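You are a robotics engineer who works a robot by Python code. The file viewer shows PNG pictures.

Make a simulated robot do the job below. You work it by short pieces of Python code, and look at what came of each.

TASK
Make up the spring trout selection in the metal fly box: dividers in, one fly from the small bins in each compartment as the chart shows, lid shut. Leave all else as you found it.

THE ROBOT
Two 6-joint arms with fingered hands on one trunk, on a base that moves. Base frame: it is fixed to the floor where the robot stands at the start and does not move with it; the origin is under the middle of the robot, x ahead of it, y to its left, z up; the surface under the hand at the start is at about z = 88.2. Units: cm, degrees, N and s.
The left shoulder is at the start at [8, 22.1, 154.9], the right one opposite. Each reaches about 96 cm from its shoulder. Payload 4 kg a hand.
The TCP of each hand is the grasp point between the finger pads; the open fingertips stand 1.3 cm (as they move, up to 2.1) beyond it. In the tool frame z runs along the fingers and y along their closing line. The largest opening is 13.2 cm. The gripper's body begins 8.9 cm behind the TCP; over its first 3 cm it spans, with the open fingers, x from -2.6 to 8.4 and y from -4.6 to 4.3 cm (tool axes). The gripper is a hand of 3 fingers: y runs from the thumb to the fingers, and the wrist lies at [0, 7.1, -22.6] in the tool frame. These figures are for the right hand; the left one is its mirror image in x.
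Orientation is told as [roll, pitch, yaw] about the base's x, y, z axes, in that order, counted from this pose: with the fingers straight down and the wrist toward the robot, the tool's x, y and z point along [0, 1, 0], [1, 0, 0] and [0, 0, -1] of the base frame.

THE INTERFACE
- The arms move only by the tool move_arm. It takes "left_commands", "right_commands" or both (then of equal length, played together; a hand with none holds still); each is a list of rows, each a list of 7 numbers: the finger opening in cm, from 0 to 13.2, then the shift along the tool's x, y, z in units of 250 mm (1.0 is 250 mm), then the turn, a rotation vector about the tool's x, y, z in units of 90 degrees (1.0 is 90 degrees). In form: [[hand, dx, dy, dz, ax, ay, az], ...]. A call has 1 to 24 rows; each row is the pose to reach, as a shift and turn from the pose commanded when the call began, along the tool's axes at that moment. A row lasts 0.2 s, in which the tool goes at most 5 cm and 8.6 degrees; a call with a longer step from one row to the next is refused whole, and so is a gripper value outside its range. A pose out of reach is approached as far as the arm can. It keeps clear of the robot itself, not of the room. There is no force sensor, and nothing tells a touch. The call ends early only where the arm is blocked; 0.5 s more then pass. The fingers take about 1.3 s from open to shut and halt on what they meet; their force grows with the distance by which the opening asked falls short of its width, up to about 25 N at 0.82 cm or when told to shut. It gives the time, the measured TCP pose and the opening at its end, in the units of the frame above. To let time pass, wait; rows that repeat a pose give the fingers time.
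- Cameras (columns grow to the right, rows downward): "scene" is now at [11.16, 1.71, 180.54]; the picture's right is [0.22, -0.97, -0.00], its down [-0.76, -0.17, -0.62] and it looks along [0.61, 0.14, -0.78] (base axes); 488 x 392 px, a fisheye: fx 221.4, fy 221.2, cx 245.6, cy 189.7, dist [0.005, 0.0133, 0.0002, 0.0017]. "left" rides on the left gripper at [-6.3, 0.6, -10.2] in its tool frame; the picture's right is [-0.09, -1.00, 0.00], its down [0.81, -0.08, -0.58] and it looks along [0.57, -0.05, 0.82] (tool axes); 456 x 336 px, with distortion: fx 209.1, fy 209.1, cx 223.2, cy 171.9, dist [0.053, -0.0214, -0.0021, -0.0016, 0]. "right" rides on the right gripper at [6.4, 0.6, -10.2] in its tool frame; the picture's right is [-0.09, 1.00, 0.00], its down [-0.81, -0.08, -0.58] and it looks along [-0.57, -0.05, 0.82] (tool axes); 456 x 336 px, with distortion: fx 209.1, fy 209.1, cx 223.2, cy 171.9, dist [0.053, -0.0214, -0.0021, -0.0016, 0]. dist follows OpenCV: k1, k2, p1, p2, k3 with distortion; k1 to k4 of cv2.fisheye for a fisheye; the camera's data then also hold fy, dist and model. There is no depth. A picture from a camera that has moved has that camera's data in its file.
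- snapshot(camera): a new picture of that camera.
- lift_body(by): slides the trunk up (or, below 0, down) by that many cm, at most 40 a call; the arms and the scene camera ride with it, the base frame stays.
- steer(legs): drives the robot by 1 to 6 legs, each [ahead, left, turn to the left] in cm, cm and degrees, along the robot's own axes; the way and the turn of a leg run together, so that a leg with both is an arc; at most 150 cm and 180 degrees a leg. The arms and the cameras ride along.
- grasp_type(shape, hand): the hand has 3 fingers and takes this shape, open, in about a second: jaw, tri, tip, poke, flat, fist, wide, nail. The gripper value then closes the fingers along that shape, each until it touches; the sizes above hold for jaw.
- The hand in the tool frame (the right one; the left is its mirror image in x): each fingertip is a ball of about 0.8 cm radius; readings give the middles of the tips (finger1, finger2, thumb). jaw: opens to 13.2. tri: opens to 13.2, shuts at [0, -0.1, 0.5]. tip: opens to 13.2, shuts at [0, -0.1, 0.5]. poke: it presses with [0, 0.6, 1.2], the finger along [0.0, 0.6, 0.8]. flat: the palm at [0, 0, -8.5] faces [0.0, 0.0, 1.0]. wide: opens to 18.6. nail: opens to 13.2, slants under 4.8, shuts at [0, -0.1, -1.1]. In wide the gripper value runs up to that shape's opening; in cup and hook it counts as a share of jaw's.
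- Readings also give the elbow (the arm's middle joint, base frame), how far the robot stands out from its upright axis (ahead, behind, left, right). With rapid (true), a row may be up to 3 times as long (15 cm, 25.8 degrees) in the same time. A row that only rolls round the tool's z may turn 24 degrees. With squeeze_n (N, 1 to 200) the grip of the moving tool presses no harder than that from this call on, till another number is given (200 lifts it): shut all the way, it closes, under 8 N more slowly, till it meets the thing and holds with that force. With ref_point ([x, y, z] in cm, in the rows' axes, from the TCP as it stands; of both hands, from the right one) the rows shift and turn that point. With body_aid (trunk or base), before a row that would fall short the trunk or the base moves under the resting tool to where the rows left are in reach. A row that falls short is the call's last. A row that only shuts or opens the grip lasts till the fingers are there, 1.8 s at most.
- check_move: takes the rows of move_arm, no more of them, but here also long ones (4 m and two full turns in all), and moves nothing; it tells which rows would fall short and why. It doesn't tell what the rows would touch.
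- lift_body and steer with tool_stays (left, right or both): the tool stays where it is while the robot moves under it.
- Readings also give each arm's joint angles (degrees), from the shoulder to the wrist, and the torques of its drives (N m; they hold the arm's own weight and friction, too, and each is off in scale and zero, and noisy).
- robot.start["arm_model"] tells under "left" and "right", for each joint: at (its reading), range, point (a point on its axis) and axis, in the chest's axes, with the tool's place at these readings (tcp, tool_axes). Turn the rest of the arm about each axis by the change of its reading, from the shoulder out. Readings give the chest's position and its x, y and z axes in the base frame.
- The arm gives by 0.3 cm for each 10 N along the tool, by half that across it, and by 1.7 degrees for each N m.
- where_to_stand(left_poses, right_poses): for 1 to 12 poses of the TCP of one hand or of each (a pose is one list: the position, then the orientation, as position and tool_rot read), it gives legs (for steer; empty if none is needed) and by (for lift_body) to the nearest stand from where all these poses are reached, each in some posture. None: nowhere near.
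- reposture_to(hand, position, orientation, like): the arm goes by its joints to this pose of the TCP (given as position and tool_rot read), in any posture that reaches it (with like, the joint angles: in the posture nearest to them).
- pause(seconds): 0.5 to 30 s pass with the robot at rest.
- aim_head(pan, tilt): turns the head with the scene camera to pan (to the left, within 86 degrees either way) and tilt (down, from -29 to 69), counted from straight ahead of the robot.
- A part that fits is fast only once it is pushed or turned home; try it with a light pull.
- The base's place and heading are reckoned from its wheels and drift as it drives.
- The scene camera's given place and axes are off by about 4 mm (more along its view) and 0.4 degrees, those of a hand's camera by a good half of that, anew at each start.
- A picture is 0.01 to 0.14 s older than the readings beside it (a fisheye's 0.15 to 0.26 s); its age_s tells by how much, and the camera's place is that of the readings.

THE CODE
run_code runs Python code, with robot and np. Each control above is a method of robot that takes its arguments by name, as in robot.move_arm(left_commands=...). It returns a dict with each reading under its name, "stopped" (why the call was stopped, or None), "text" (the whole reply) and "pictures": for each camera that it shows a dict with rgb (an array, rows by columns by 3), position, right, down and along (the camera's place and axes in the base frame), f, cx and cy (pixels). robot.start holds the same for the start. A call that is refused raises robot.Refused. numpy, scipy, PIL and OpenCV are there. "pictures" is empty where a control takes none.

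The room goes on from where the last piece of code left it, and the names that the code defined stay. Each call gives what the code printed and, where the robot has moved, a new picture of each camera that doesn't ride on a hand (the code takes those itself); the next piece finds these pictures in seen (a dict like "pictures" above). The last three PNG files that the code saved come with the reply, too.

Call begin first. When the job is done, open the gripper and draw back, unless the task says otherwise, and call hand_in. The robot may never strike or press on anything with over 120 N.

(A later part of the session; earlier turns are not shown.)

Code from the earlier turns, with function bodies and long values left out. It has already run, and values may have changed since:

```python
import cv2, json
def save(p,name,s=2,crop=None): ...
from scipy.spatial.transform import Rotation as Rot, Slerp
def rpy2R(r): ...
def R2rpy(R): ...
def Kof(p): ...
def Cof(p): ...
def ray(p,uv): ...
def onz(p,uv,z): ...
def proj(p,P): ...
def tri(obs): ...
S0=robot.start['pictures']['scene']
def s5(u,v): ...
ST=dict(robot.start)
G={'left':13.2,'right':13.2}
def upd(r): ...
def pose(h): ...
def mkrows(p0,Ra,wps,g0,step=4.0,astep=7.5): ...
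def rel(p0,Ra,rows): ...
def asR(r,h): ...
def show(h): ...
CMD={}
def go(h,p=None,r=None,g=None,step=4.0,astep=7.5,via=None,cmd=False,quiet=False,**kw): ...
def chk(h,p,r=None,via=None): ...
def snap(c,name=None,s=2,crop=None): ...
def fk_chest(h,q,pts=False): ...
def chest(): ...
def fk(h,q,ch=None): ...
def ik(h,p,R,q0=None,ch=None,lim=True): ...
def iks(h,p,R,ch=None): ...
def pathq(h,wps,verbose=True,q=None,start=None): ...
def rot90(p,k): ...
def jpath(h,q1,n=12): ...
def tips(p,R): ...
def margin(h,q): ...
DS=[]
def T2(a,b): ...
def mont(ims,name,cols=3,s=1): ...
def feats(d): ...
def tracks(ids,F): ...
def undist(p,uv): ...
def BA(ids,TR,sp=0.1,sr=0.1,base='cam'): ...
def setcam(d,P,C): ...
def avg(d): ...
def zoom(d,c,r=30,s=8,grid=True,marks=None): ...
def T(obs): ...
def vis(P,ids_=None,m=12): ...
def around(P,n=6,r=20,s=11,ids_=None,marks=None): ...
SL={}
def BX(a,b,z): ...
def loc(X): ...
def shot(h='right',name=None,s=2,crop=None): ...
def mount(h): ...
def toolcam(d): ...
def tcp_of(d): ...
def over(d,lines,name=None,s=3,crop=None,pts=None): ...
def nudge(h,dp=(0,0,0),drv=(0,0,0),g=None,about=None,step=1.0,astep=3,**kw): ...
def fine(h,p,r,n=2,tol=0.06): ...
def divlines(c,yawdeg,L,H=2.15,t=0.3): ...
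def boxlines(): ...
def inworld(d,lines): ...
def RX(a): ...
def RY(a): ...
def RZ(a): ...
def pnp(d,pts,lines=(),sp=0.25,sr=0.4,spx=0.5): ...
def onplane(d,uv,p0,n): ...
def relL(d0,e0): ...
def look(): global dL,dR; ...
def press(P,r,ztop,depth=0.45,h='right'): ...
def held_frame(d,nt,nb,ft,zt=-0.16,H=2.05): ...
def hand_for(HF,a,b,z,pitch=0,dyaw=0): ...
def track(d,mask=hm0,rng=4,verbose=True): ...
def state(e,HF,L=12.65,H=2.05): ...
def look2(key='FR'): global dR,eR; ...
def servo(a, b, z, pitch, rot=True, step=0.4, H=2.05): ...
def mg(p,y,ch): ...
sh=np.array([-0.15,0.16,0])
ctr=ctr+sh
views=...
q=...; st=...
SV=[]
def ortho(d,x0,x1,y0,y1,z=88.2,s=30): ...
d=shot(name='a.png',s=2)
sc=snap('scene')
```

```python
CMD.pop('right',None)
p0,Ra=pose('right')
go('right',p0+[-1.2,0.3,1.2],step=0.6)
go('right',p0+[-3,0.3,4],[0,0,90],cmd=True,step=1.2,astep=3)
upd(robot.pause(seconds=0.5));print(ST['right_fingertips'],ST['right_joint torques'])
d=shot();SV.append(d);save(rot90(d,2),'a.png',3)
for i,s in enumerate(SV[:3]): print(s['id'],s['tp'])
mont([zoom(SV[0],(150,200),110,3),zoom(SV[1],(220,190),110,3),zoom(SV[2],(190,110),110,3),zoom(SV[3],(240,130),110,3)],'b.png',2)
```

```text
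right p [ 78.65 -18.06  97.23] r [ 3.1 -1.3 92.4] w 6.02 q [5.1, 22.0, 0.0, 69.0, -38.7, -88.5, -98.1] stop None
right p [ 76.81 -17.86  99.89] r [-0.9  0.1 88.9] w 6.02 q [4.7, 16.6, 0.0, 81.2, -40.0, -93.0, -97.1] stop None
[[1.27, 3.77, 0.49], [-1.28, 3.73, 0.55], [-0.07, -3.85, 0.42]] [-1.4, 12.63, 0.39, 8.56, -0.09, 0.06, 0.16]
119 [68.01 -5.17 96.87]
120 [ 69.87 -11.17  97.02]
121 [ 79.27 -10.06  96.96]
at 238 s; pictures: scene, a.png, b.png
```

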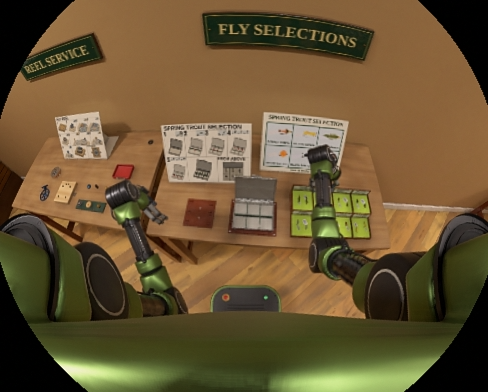

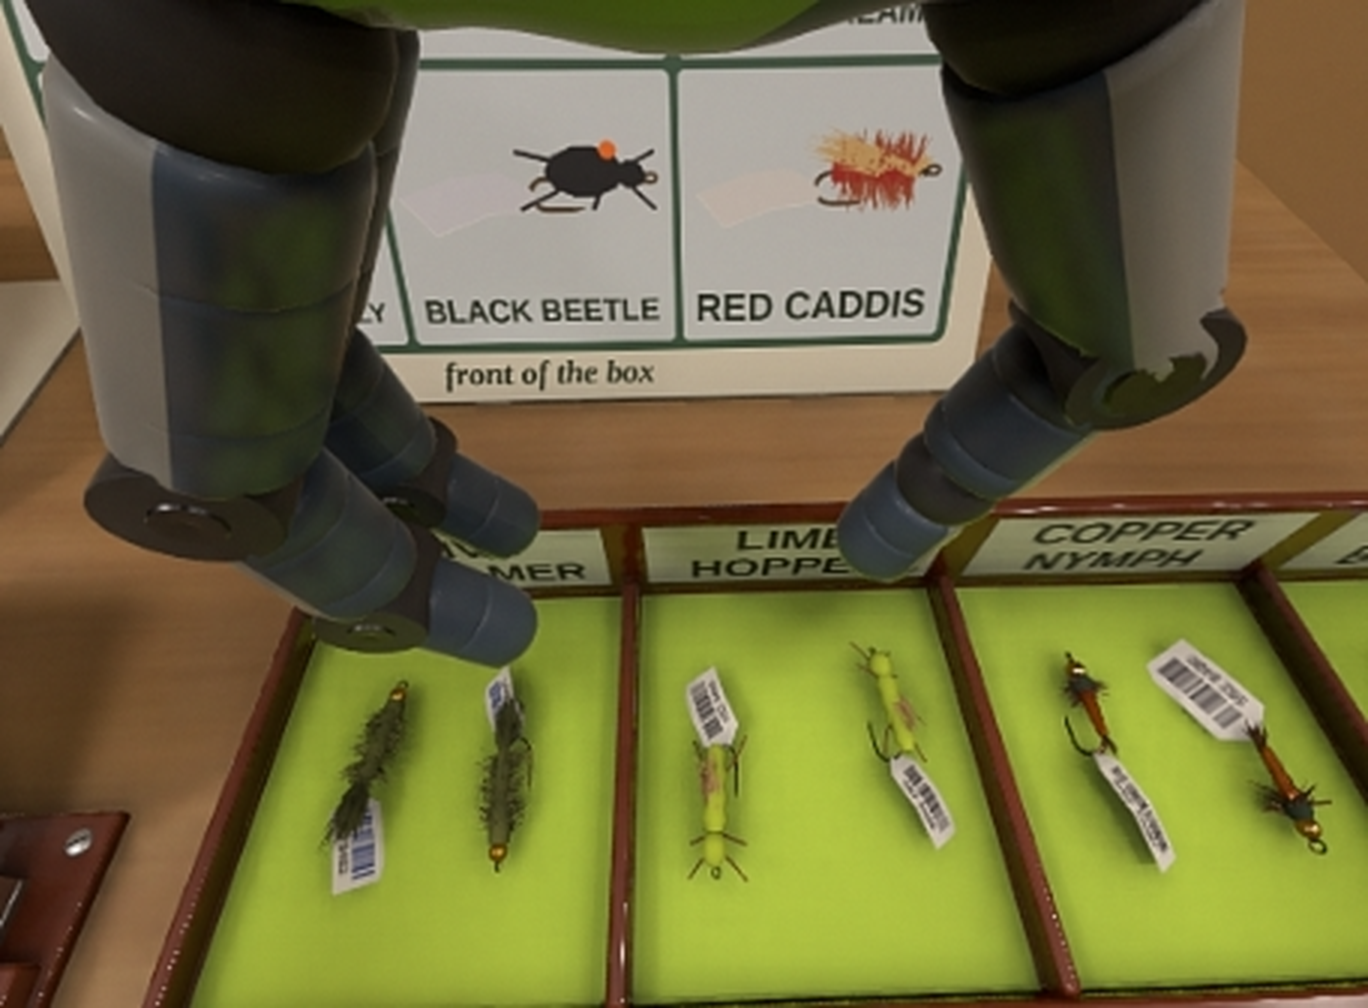

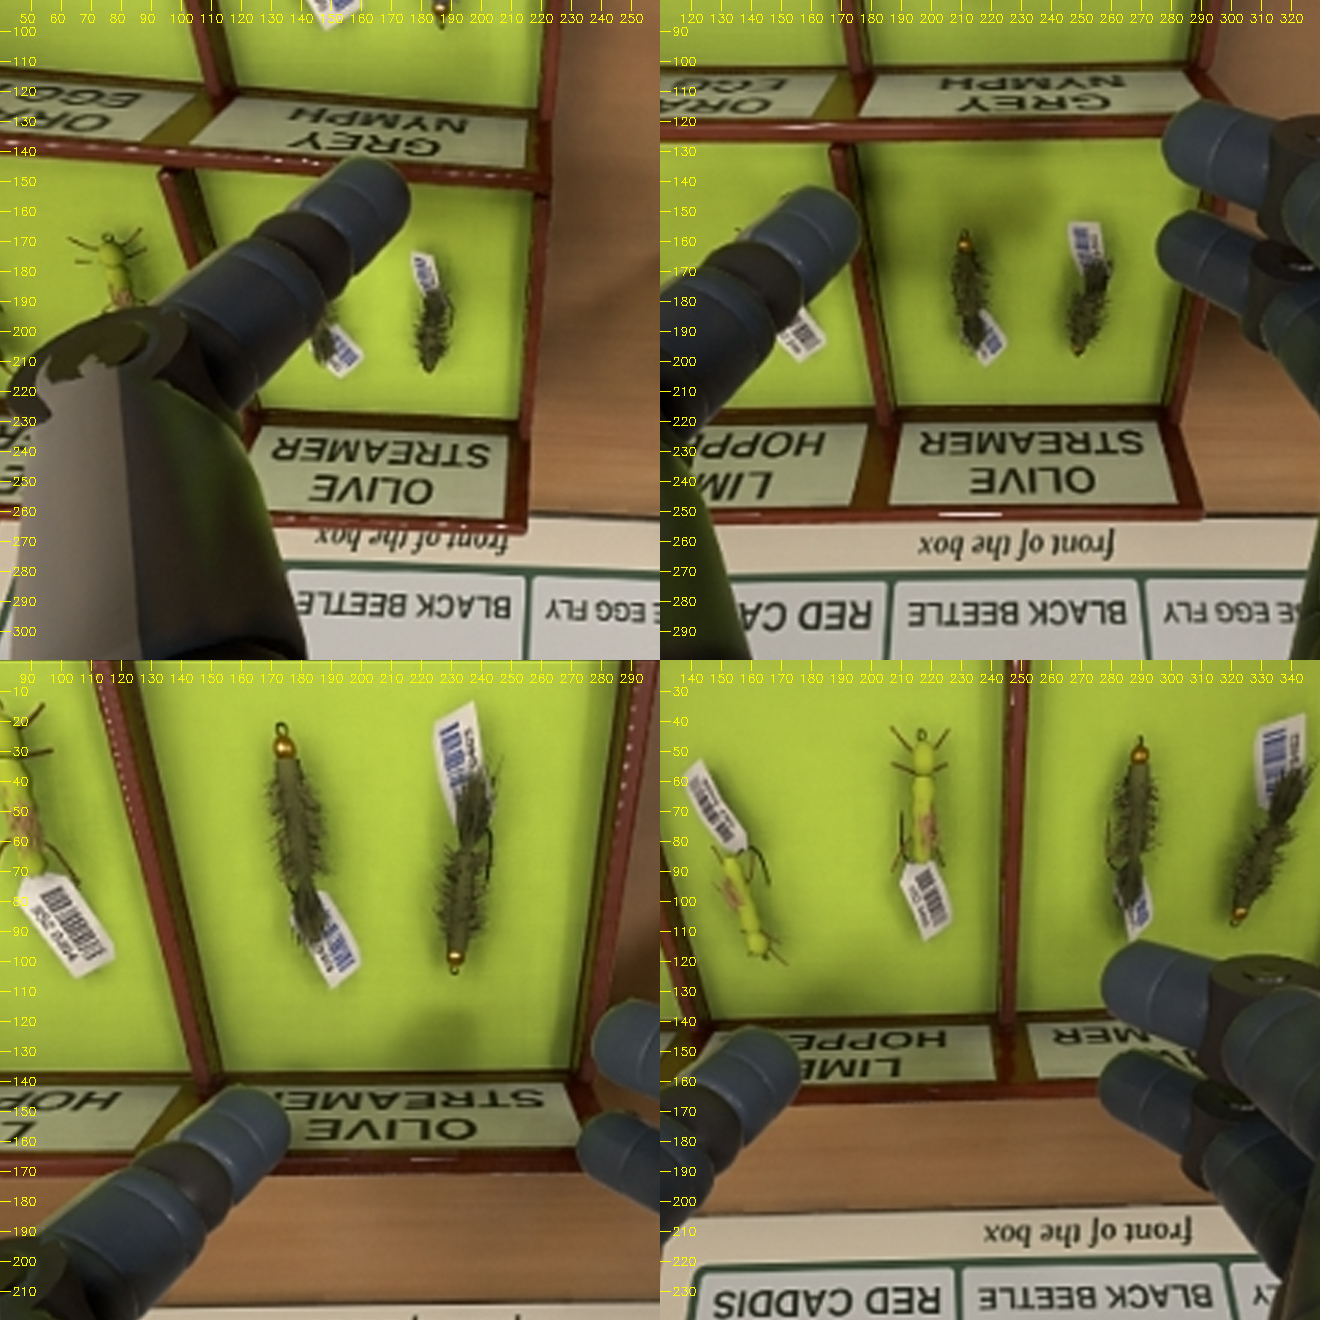

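```python
def TS(obs): return tri([(SV[i],uv) for i,uv in obs])
print('back top corner',TS([(0,(214.5,266.5)),(1,(290.5,252.5))]))
print('bead L before',TS([(0,(182.5,211)),(1,(248.7,196))]),'after',TS([(2,(231,98.5)),(3,(322.3,104))]))
print('bead R',TS([(1,(211,161)),(2,(174.5,28.5)),(3,(289.5,51.5))]))
print('back floor corner mid',TS([(1,(188.5,215.5)),(2,(154,136.5)),(3,(249.5,137))]))
print('mid board left top',TS([(0,(222,152)),(1,(296,123))]))
print('back top edge',onz(SV[3],[(200,164.5),(260,163)],96.5))
sc2=snap('scene')
mont([zoom(sc2,(330,205),50,6),zoom(S0,(325,215),50,6)],'a.png',2)
```

```text
back top corner (array([81.473, -6.118, 95.928]), [1.0, 1.0])
bead L before (array([77.742, -9.489, 92.015]), [0.7, 0.8]) after (array([77.435, -9.461, 92.254]), [0.3, 0.2])
bead R (array([ 73.139, -12.581,  92.424]), [0.5, 1.0, 0.3])
back floor corner mid (array([ 79.861, -15.81 ,  92.186]), [0.7, 0.7, 0.4])
mid board left top (array([70.981, -5.365, 91.247]), [0.8, 0.8])
back top edge [[ 79.699 -20.175  96.5  ]
 [ 80.079 -15.359  96.5  ]]
at 238 s; pictures: a.png
```

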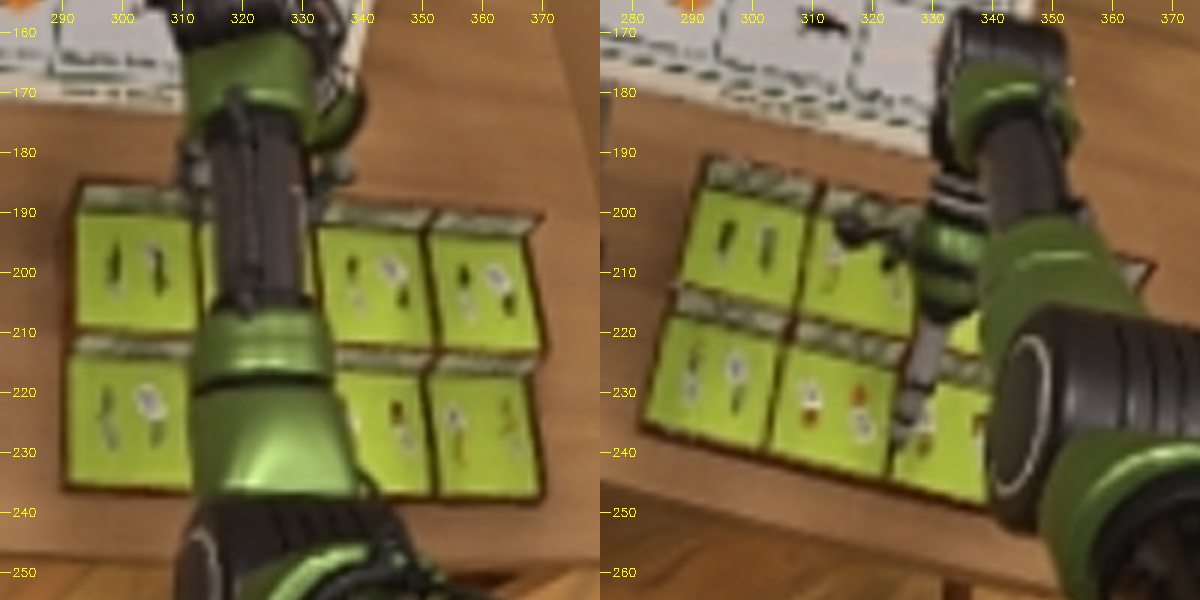

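```python
_go=go
def go(h,*a,**k):
    res=_go(h,*a,**k)
    if h in CMD:
        dev=np.linalg.norm(CMD[h][0]-pose(h)[0]);da=np.degrees(np.linalg.norm(Rot.from_matrix(CMD[h][1].T@pose(h)[1]).as_rotvec()))
        if dev>0.7 or da>1.8:
            print('DEVIATION',round(dev,2),round(da,1));res['stopped']=res['stopped'] or 'deviation'
    return res
views=[([75,-26,99],88),([74,-32,99],88),([73.5,-41,99],88),([69,-36,99],88),([64,-41,97],88),([65,-31,97],88),([66,-21,97],88)]
st=pose('right');q=None
for p,y in views:
    w,Q=pathq('right',[(p,[0,0,y])],q=q,start=st,verbose=False);q=Q[-1];st=(np.array(p,float),rpy2R([0,0,y]));assert w<0.1
for p,y in views:
    res=go('right',p,[0,0,y],cmd=True,quiet=True,step=3)
    if res['stopped']: break
    upd(robot.pause(seconds=0.5));SV.append(shot())
print([d['id'] for d in SV])
mont([rot90(d,2) for d in SV[4:]],'a.png')
```

```text
DEVIATION 0.88 1.4
[119, 120, 121, 123]
Traceback (most recent call last):
  File "code75", line 19, in <module>
    mont([rot90(d,2) for d in SV[4:]],'a.png')
    ~~~~^^^^^^^^^^^^^^^^^^^^^^^^^^^^^^^^^^^^^^
  File "code21", line 9, in mont
    ims=[i['rgb'] if isinstance(i,dict) else i for i in ims];h=max(i.shape[0] for i in ims);w=max(i.shape[1] for i in ims)
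                                                               ~~~^^^^^^^^^^^^^^^^^^^^^^^^^
ValueError: max() iterable argument is empty
at 240 s; pictures: scene
```

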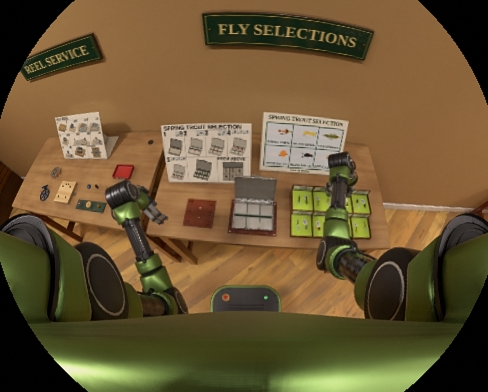

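```python
show('right');print(ST['right_fingertips'],ST['right_joint torques'])
assert abs(ST['right_joint torques'][5])<1.5
CMD.pop('right')
for p,y in views:
    res=go('right',p,[0,0,y],cmd=True,quiet=True,step=3)
    if res['stopped']: break
    upd(robot.pause(seconds=0.5));SV.append(shot())
print([d['id'] for d in SV])
mont([rot90(d,2) for d in SV[4:]],'a.png')
```

```text
right p [ 75.52 -26.08  98.29] r [-0.8  0.  86.9] w 6.02 q [14.4, 17.2, 0.0, 77.5, -39.0, -85.8, -101.0] stop None
[[1.27, 3.77, 0.49], [-1.28, 3.73, 0.55], [-0.07, -3.85, 0.42]] [-0.9, 12.29, 0.78, 9.2, -0.15, 0.12, 0.22]
[119, 120, 121, 123, 124, 125, 126, 127, 128, 129, 130]
at 252 s; pictures: scene, a.png
```

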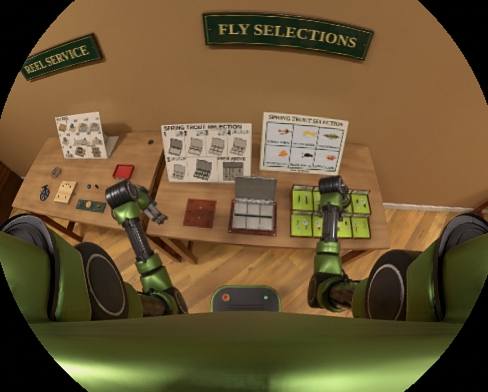

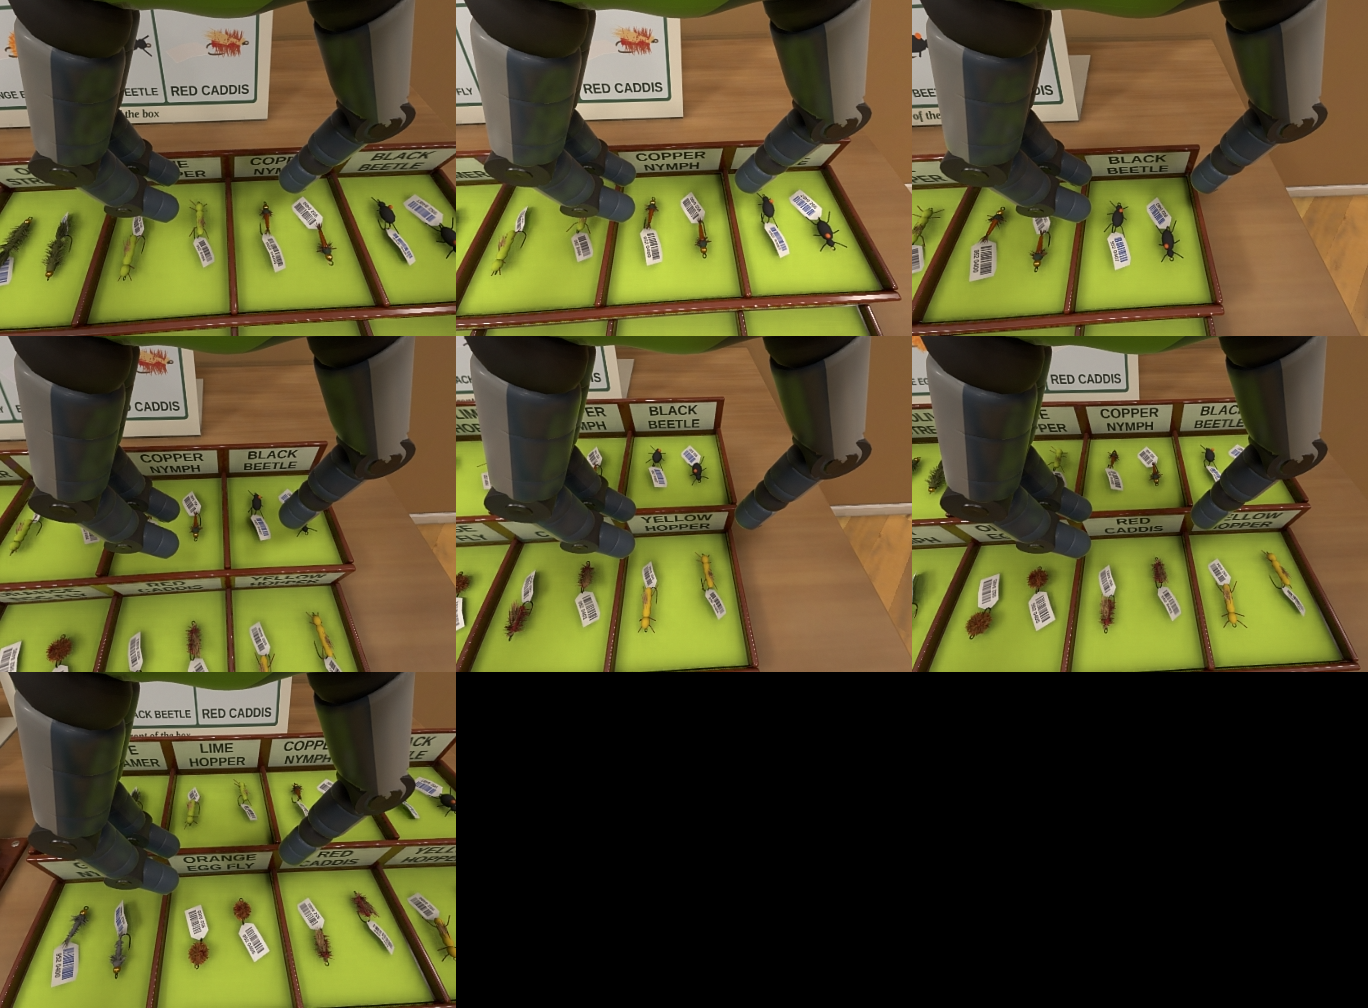

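```python
mont([ortho(SV[i],69,80,-36,-24,z=92.2,s=40) for i in (4,5,6,3)],'a.png',2,1.3)
mont([zoom(SV[4],(185,100),50,6),zoom(SV[5],(245,108),50,6),zoom(SV[6],(365,95),50,6),zoom(SV[3],(75,85),50,6)],'b.png',2)
```

```text
at 252 s; pictures: a.png, b.png
```

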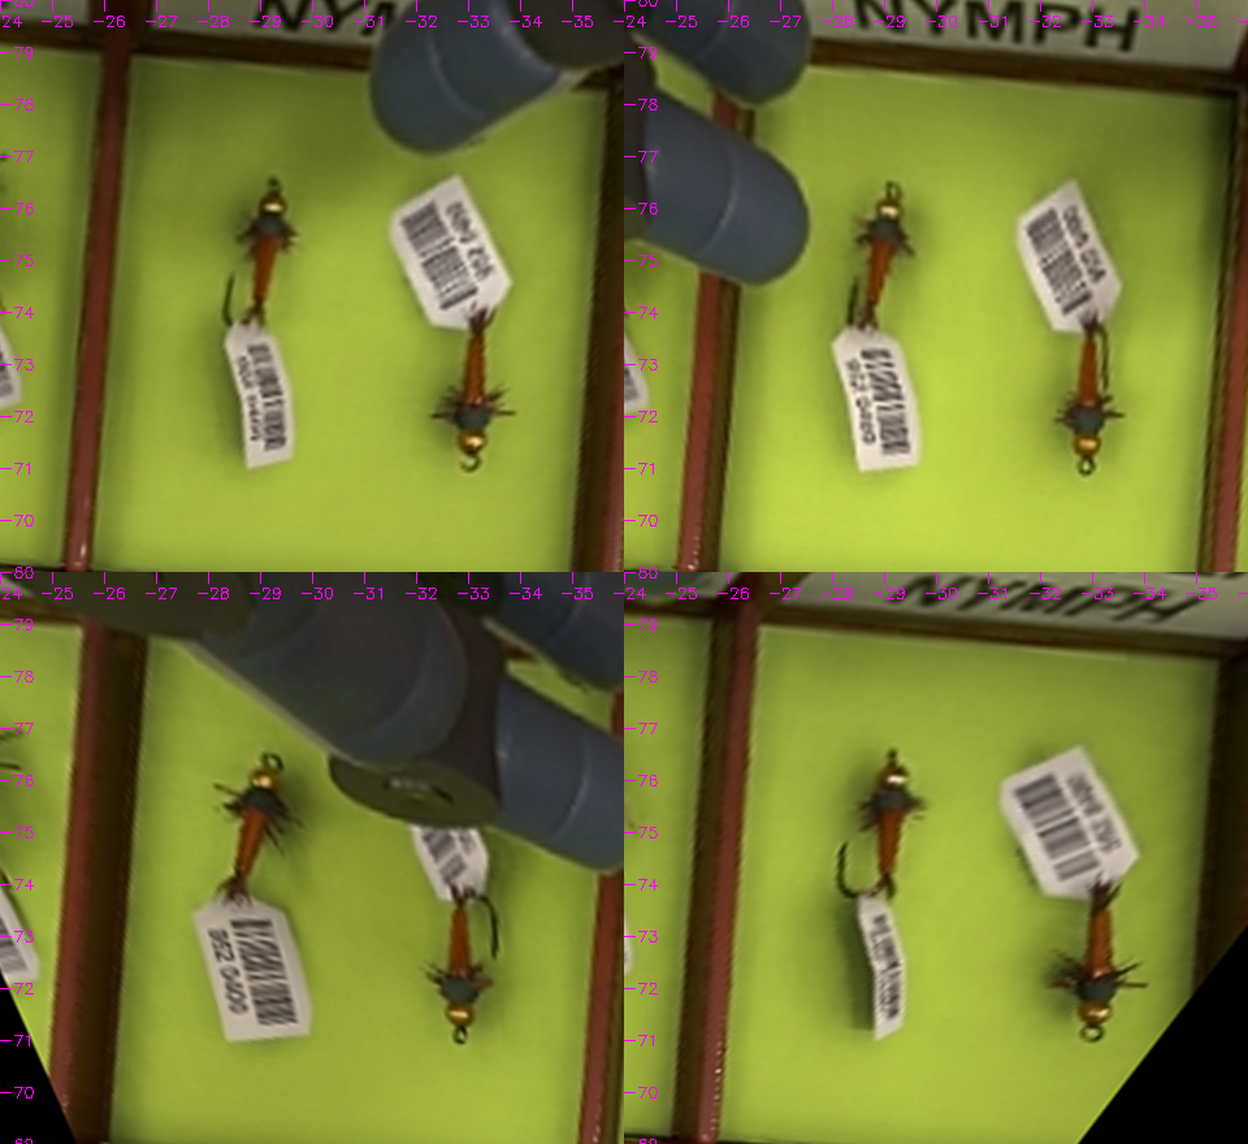

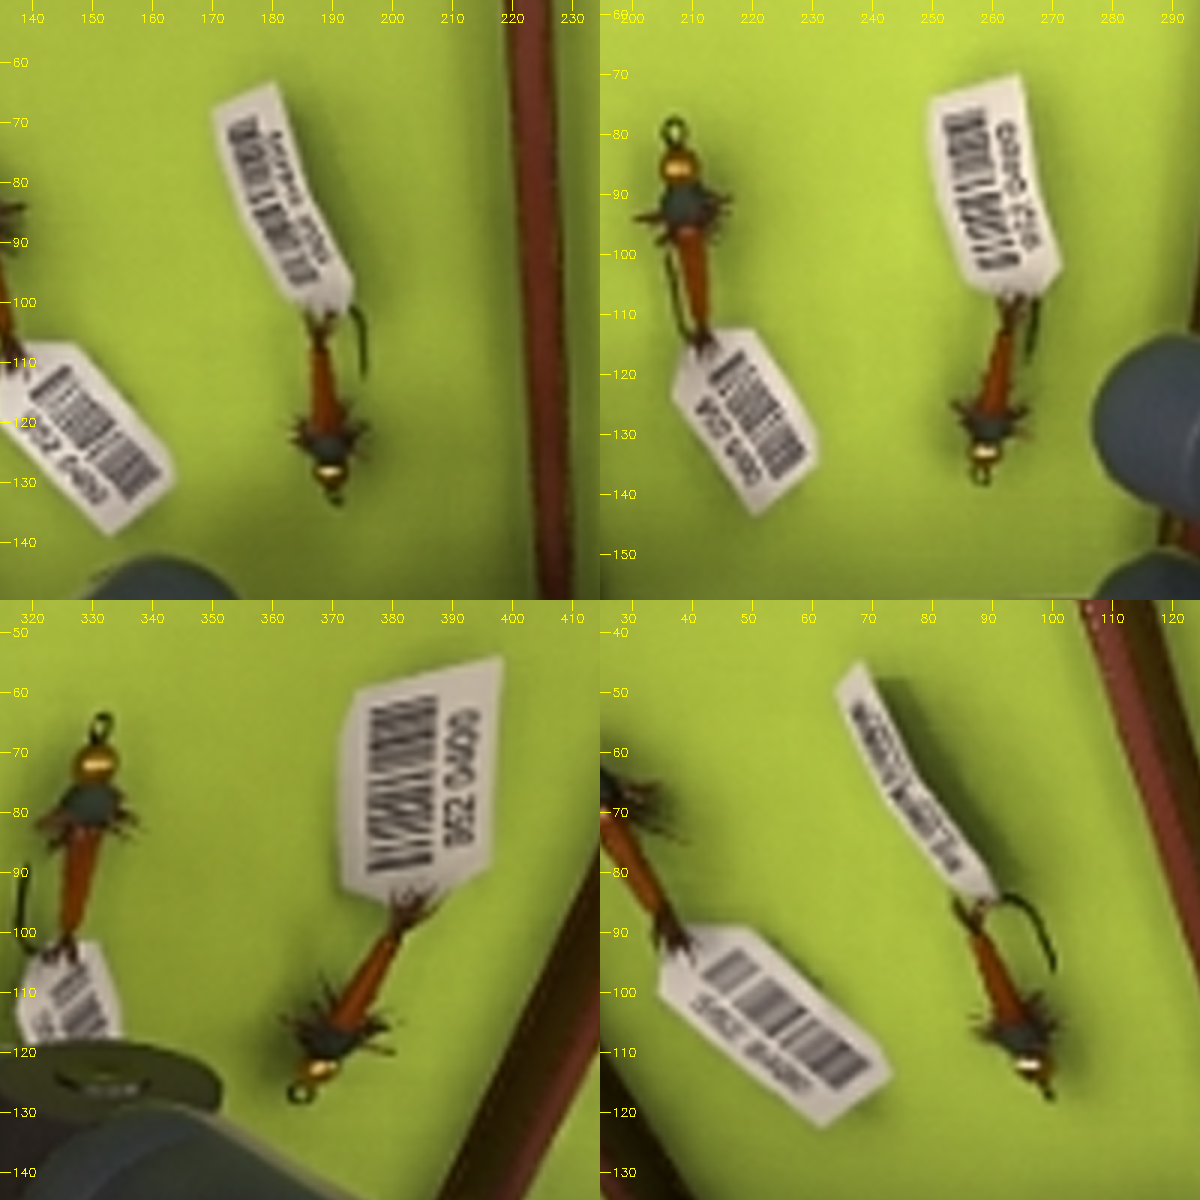

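```python
go('right',[65,-21,99],[0,0,88],cmd=True)
r=upd(robot.grasp_type(shape='nail',hand='right'));print(r['right_fingertips'],r['right_grip_width'])
ims=[]
for g in (4,2,1.4,0):
    go('right',g=g,cmd=True,quiet=True,squeeze_n=5);upd(robot.pause(seconds=0.7));d=shot();print(g,ST['right_grip_width'],ST['right_fingertips'])
    ims.append(over(toolcam(d),[],s=3,crop=(110,80,340,260),pts=ST['right_fingertips']))
mont(ims,'a.png',2)
```

```text
right p [ 64.88 -20.84  98.89] r [-0.3  0.  87.9] w 6.02 q [10.8, -0.5, 0.0, 100.8, -39.5, -92.2, -102.9] stop None
[[1.21, 7.08, 0.58], [-1.19, 7.33, 0.56], [0.0, -7.43, 0.37]] 13.06
4 3.94 [[1.12, 2.82, -1.11], [-1.21, 2.75, -1.09], [0.02, -2.85, -1.14]]
2 2.04 [[1.19, 1.78, -1.03], [-1.17, 1.82, -1.1], [-0.08, -1.9, -1.29]]
1.4 1.46 [[1.2, 1.49, -1.12], [-1.19, 1.41, -1.11], [-0.02, -1.56, -1.23]]
0 0.01 [[1.15, 0.45, -1.18], [-1.19, 0.45, -1.17], [0.0, -0.59, -1.29]]
at 262 s; pictures: scene, a.png
```

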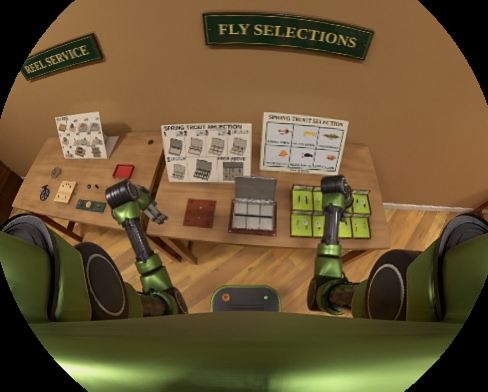

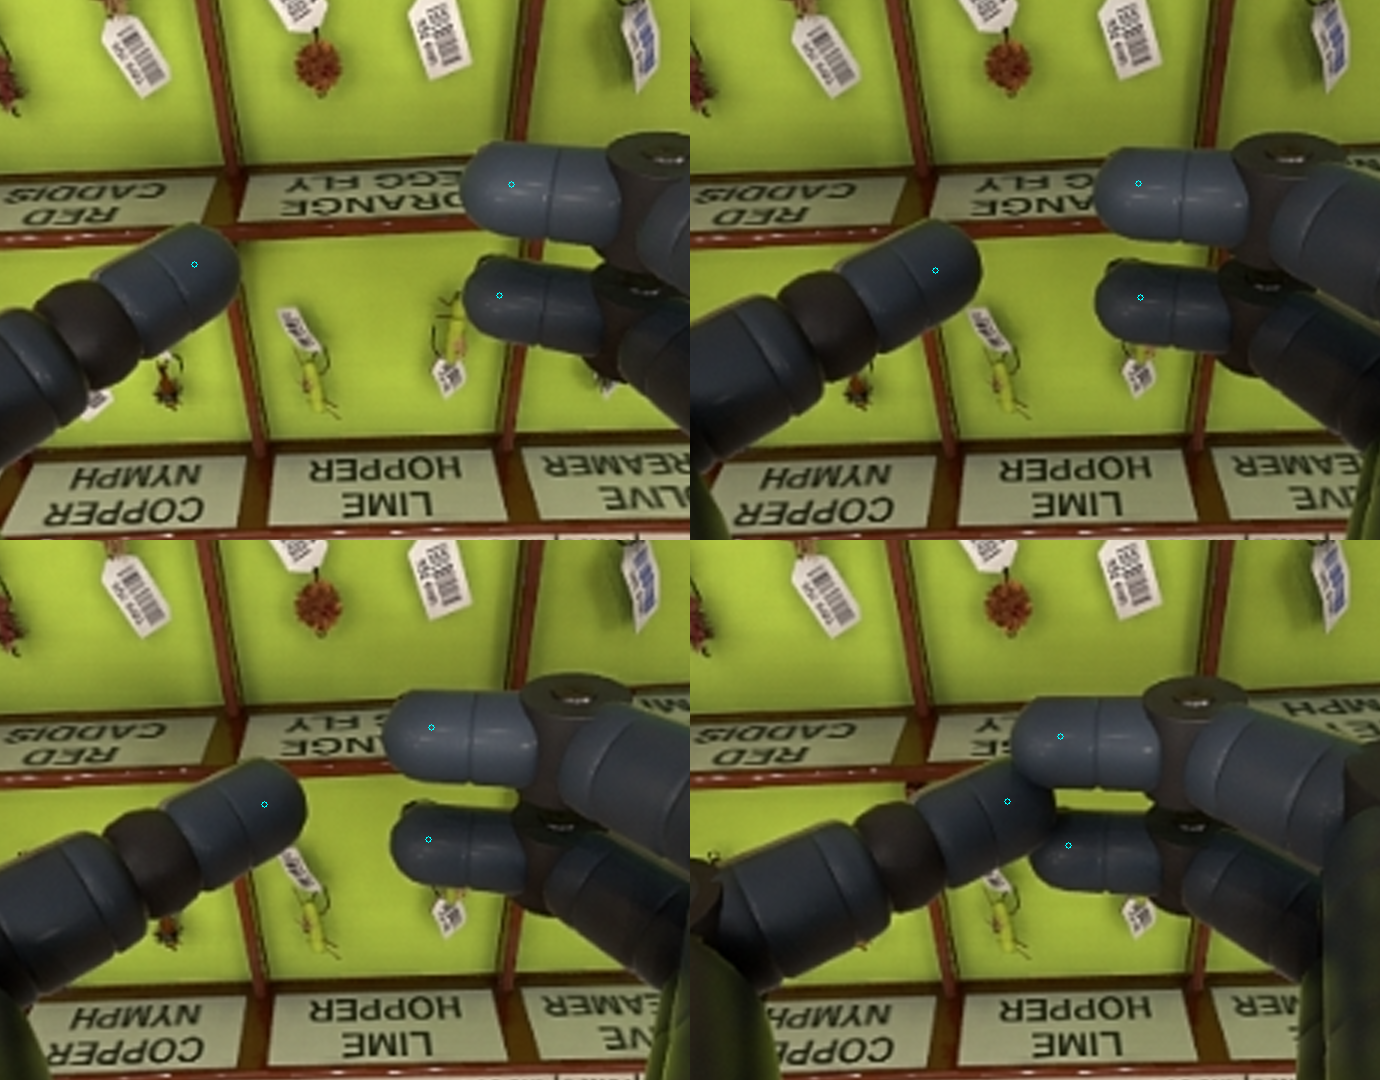

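```python
ims=[]
for shp in('tip','tri'):
    r=upd(robot.grasp_type(shape=shp,hand='right'));print(shp,r['right_fingertips'],r['right_grip_width'])
    for g in (2,0):
        go('right',g=g,cmd=True,quiet=True,squeeze_n=5);upd(robot.pause(seconds=0.7));d=shot();print(g,ST['right_grip_width'],ST['right_fingertips'])
        ims.append(over(toolcam(d),[],s=3,crop=(110,80,340,260),pts=ST['right_fingertips']))
mont(ims,'a.png',2)
```

```text
tip [[1.19, 7.04, 0.65], [-1.18, 7.1, 0.6], [0.0, -7.24, 0.43]] 13.09
2 2.07 [[1.24, 1.68, 0.45], [-1.16, 1.74, 0.53], [-0.01, -1.93, 0.41]]
0 0.0 [[1.17, 0.51, 0.4], [-1.18, 0.51, 0.53], [0.08, -0.42, 0.36]]
tri [[1.23, 6.84, 0.6], [-1.2, 7.12, 0.62], [0.04, -7.21, 0.49]] 13.17
2 2.06 [[1.2, 1.81, 0.55], [-1.2, 1.81, 0.5], [-0.09, -1.82, 0.43]]
0 0.01 [[1.21, 0.29, 0.45], [-1.16, 0.31, 0.51], [0.07, -0.66, 0.32]]
at 275 s; pictures: scene, a.png
```

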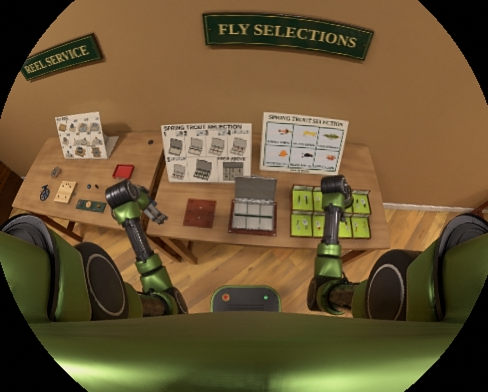

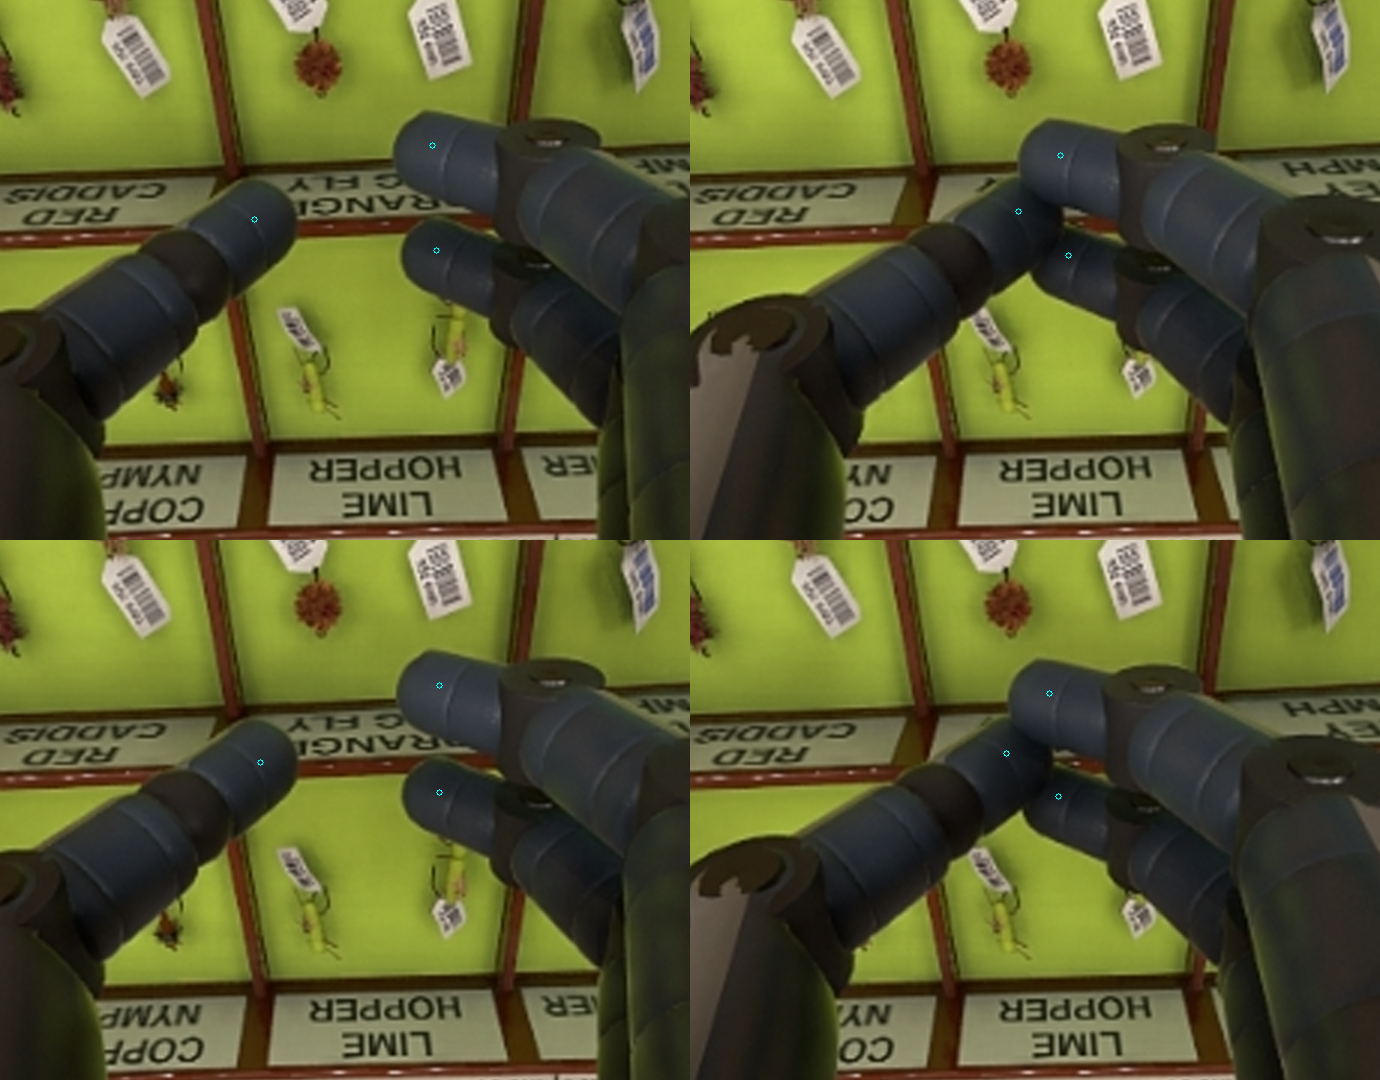

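```python
tc=toolcam(DS[-1])
def px(u,v,col,row): return (110+(u-690*col)/3-.33,80+(v-540*row)/3-.33)
for nm,uv in dict(tip2_DIP=px(548,137,0,0),tip0_DIP=px(1167,143,1,0),tip0_PIP=px(1337,228,1,0),nail14_DIP=px(578,697,0,1),nail0_DIP=px(1197,697,1,1)).items():
    print(nm,[onplane(tc,uv,[x,0,0],np.array([1.,0,0])).round(2) for x in (2.0,2.2)])
print('thumb DIP tip2',onplane(tc,px(185,270,0,0),[0,0,0],np.array([1.,0,0])))
print('thumb DIP nail14',onplane(tc,px(155,862,0,1),[0,0,0],np.array([1.,0,0])))
mont([zoom(SV[4],(222,150),30,10),zoom(SV[5],(292,150),30,10),zoom(SV[4],(222,30),30,10),zoom(SV[5],(305,36),30,10)],'a.png',2)
```

```text
tip2_DIP [array([ 2.  ,  3.28, -1.34]), array([ 2.2 ,  3.14, -1.78])]
tip0_DIP [array([ 2.  ,  2.19, -1.32]), array([ 2.2 ,  2.11, -1.77])]
tip0_PIP [array([ 2.  ,  3.69, -4.16]), array([ 2.2 ,  3.54, -4.47])]
nail14_DIP [array([ 2.  ,  3.5 , -2.12]), array([ 2.2 ,  3.36, -2.53])]
nail0_DIP [array([ 2.  ,  2.53, -1.91]), array([ 2.2 ,  2.43, -2.33])]
thumb DIP tip2 [ 0.    -2.988 -1.271]
thumb DIP nail14 [ 0.    -3.17  -2.734]
at 275 s; pictures: a.png
```

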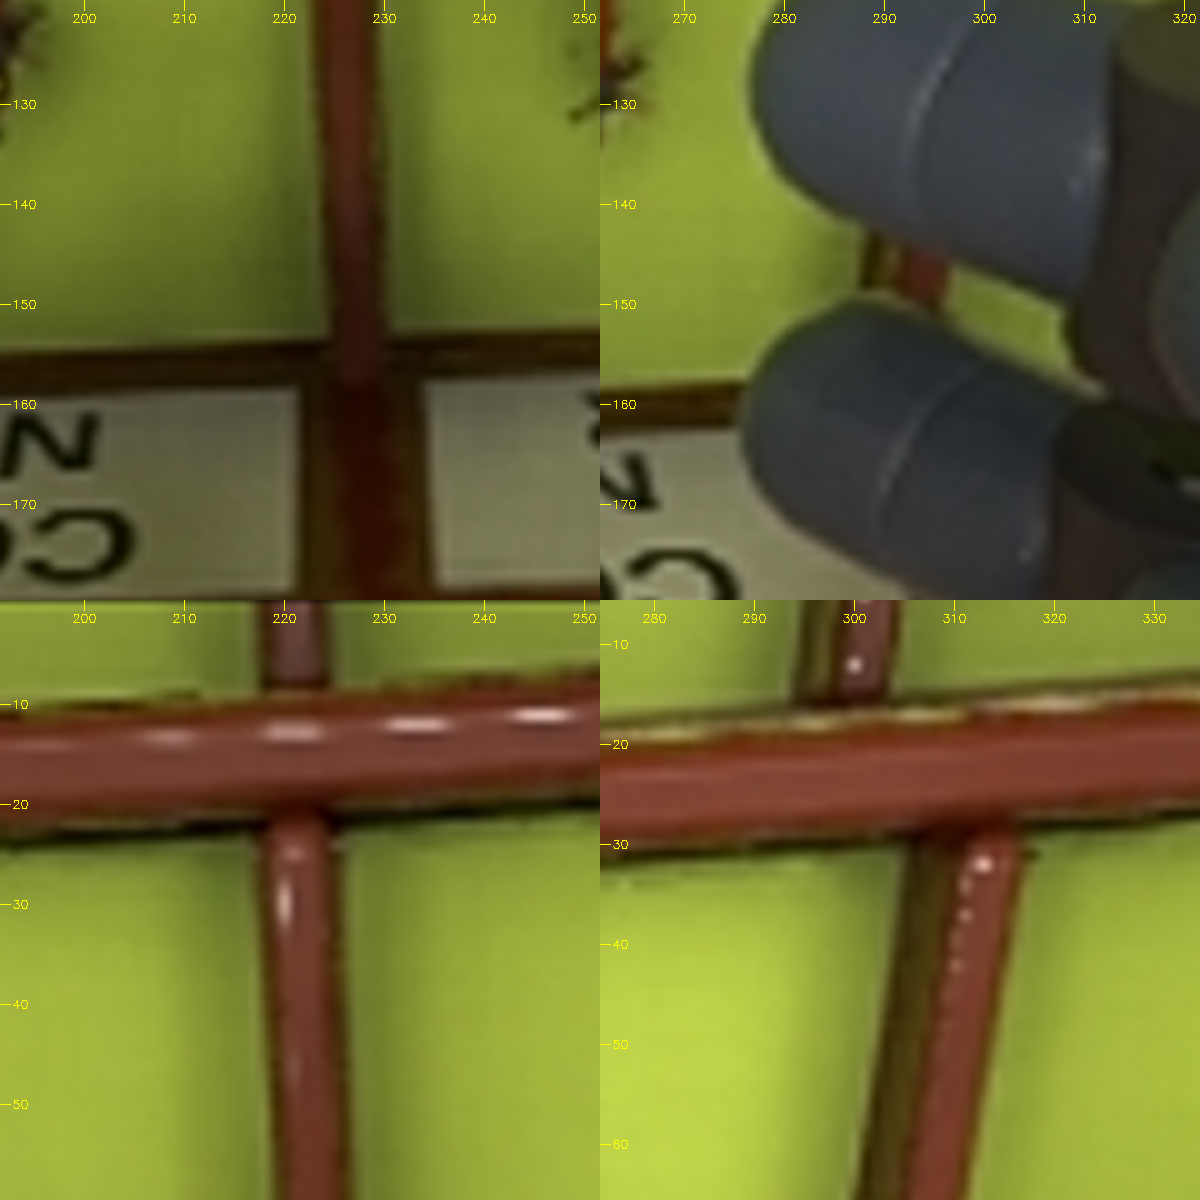

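```python
upd(robot.grasp_type(shape='jaw',hand='right'));G['right']=1.7
go('right',g=1.7,cmd=True,quiet=True)
def balls(d,im,x0,x1,y0,y1,s,off=(0,0,0)):
    pe,Re=tcp_of(d)
    for t in ST['right_fingertips']:
        P=pe+Re@np.array(t)+off;cv2.circle(im,(int((y1-P[1])*s),int((x1-P[0])*s)),int(0.8*s),(255,0,0),1)
    return im
def hover(x,y,z,yaw,zf,via=None,n=1):
    go('right',[x,y,z],[0,0,yaw],cmd=True,quiet=True,via=via,step=3)
    upd(robot.pause(seconds=0.5))
    d=fine('right',[x,y,z],[0,0,yaw],n=n,tol=0.1)
    bx=(round(x)-5,round(x)+4,round(y)-5,round(y)+5)
    im=balls(d,ortho(d,*bx,z=zf,s=60),*bx,60)
    mont([im,np.ascontiguousarray(np.rot90(zoom(d,(228,135),60,5,grid=False),2))],'a.png',2);return d
d=hover(74.5,-29.05,96,83,92.4,via=[([70,-26,99],[0,0,85]),([74.5,-29.05,99],[0,0,83])])
```

```text
fine err [-0.03 -0.02 -0.08] [ 0.09 -0.14 -0.19]
at 282 s; pictures: scene, a.png
```

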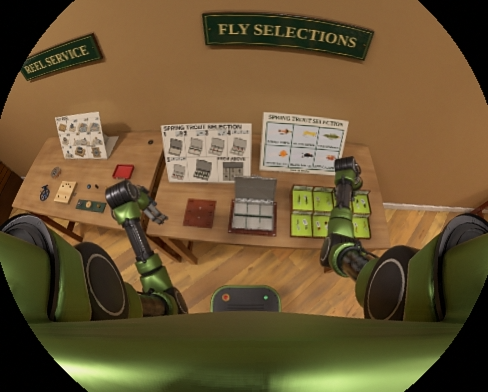

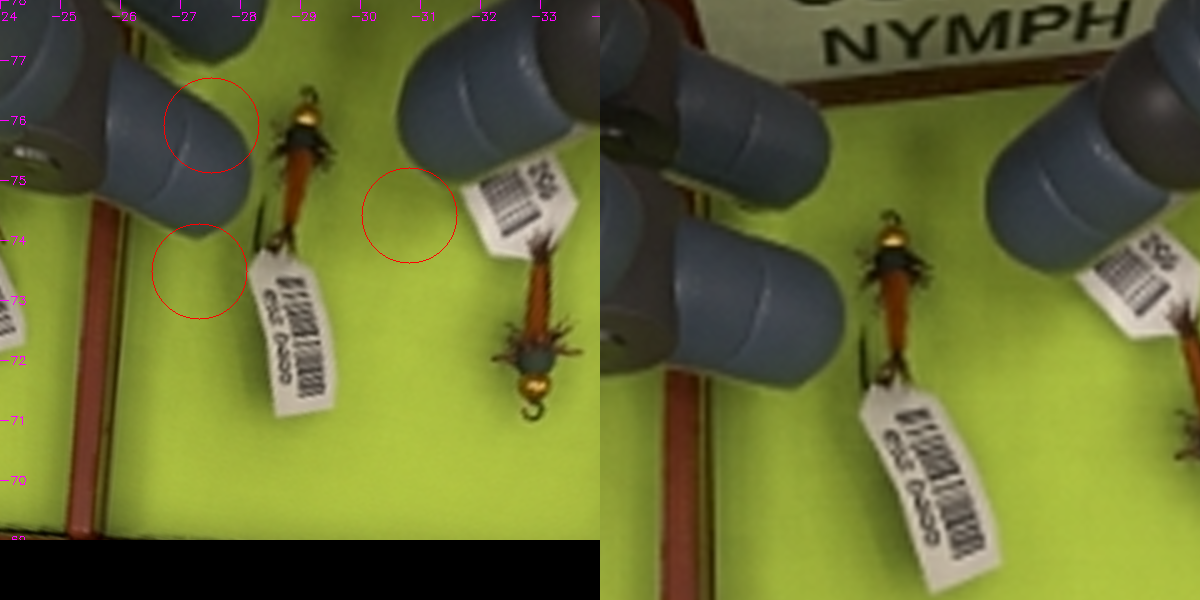

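```python
def descend(zs,dxy=(0,0)):
    d=shot();z0=tcp_of(d)[0][2];zc=CMD['right'][0][2];first=True
    for z in zs:
        nudge('right',[dxy[0]*first,dxy[1]*first,z-(z0+CMD['right'][0][2]-zc)],quiet=True,step=0.6);first=False
        d=shot();print(z,tcp_of(d)[0].round(2),np.array(ST['right_joint torques'])[[1,3,5]],ST['right_fingertips'])
    return d
def close_view(d,name='a.png'):
    im=np.ascontiguousarray(np.rot90(zoom(d,(226,125),75,6,grid=False),2));save(im,name,1);return im
d=descend([94.5,93.7,93.45,93.25],dxy=(-0.15,0.05));close_view(d)
```

```text
94.5 [ 74.3  -29.07  94.53] [13.65  8.19  0.1 ] [[1.24, 1.56, 0.51], [-1.19, 1.66, 0.49], [-0.09, -1.8, 0.5]]
93.7 [ 74.37 -29.15  93.96] [13.31  7.94  0.18] [[1.24, 1.56, 0.51], [-1.19, 1.66, 0.49], [-0.09, -1.8, 0.5]]
93.45 [ 74.38 -28.97  93.6 ] [13.87  7.09  0.04] [[1.24, 1.56, 0.51], [-1.19, 1.66, 0.49], [-0.09, -1.8, 0.5]]
93.25 [ 74.28 -29.05  93.4 ] [13.79  8.24 -0.03] [[1.24, 1.56, 0.51], [-1.19, 1.66, 0.49], [-0.09, -1.8, 0.5]]
at 285 s; pictures: scene, a.png
```

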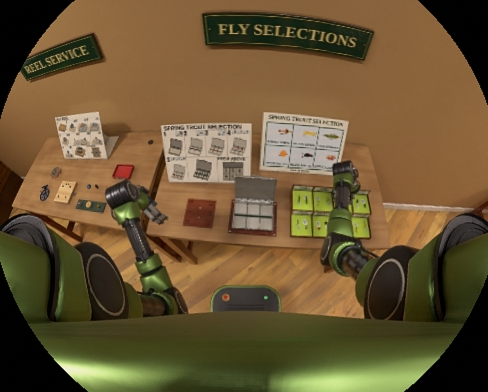

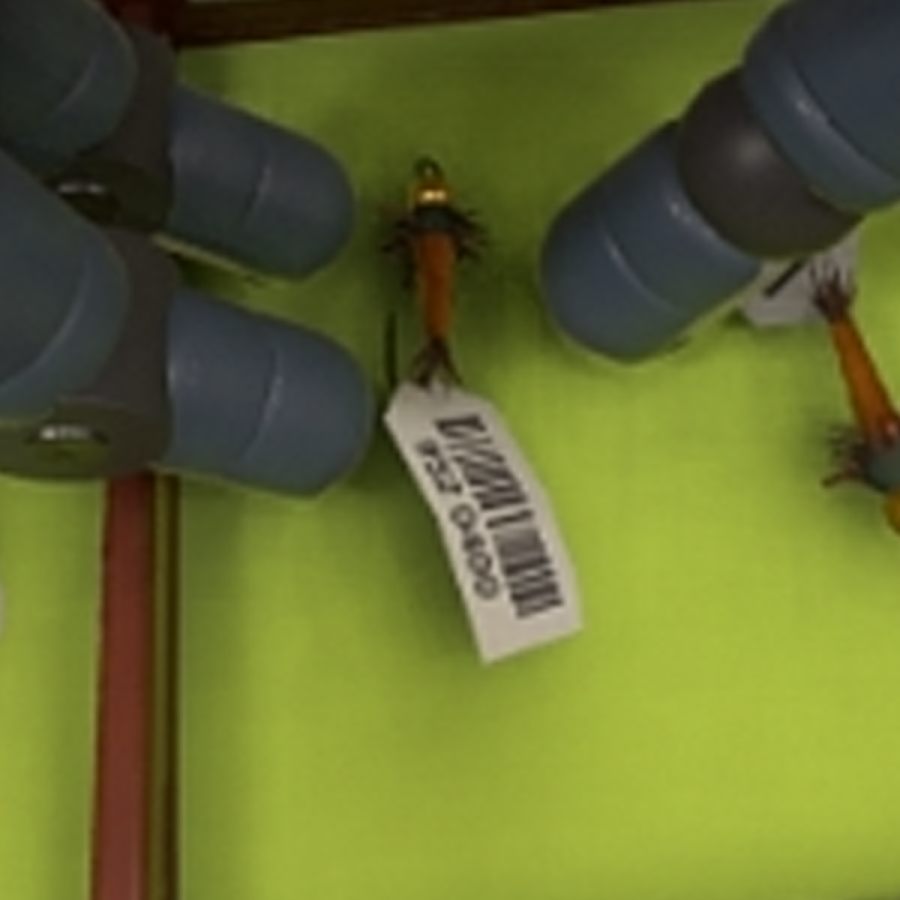

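```python
d=descend([93.18])
go('right',g=0,cmd=True,squeeze_n=4);upd(robot.pause(seconds=1.0))
d=shot();print(ST['right_fingertips'],ST['right_grip_width']);close_view(d)
```

```text
93.18 [ 74.34 -28.98  93.18] [12.97  8.19  0.14] [[1.24, 1.56, 0.51], [-1.19, 1.66, 0.49], [-0.09, -1.8, 0.5]]
right p [ 74.26 -29.    93.23] r [ 0.2  0.1 83.2] w 0.62 q [17.8, 19.1, 0.0, 66.2, -40.0, -79.4, -95.4] stop None
[[1.25, 0.81, 0.53], [-1.23, 1.14, 0.52], [0.0, -1.2, 0.42]] 0.58
at 288 s; pictures: scene, a.png
```

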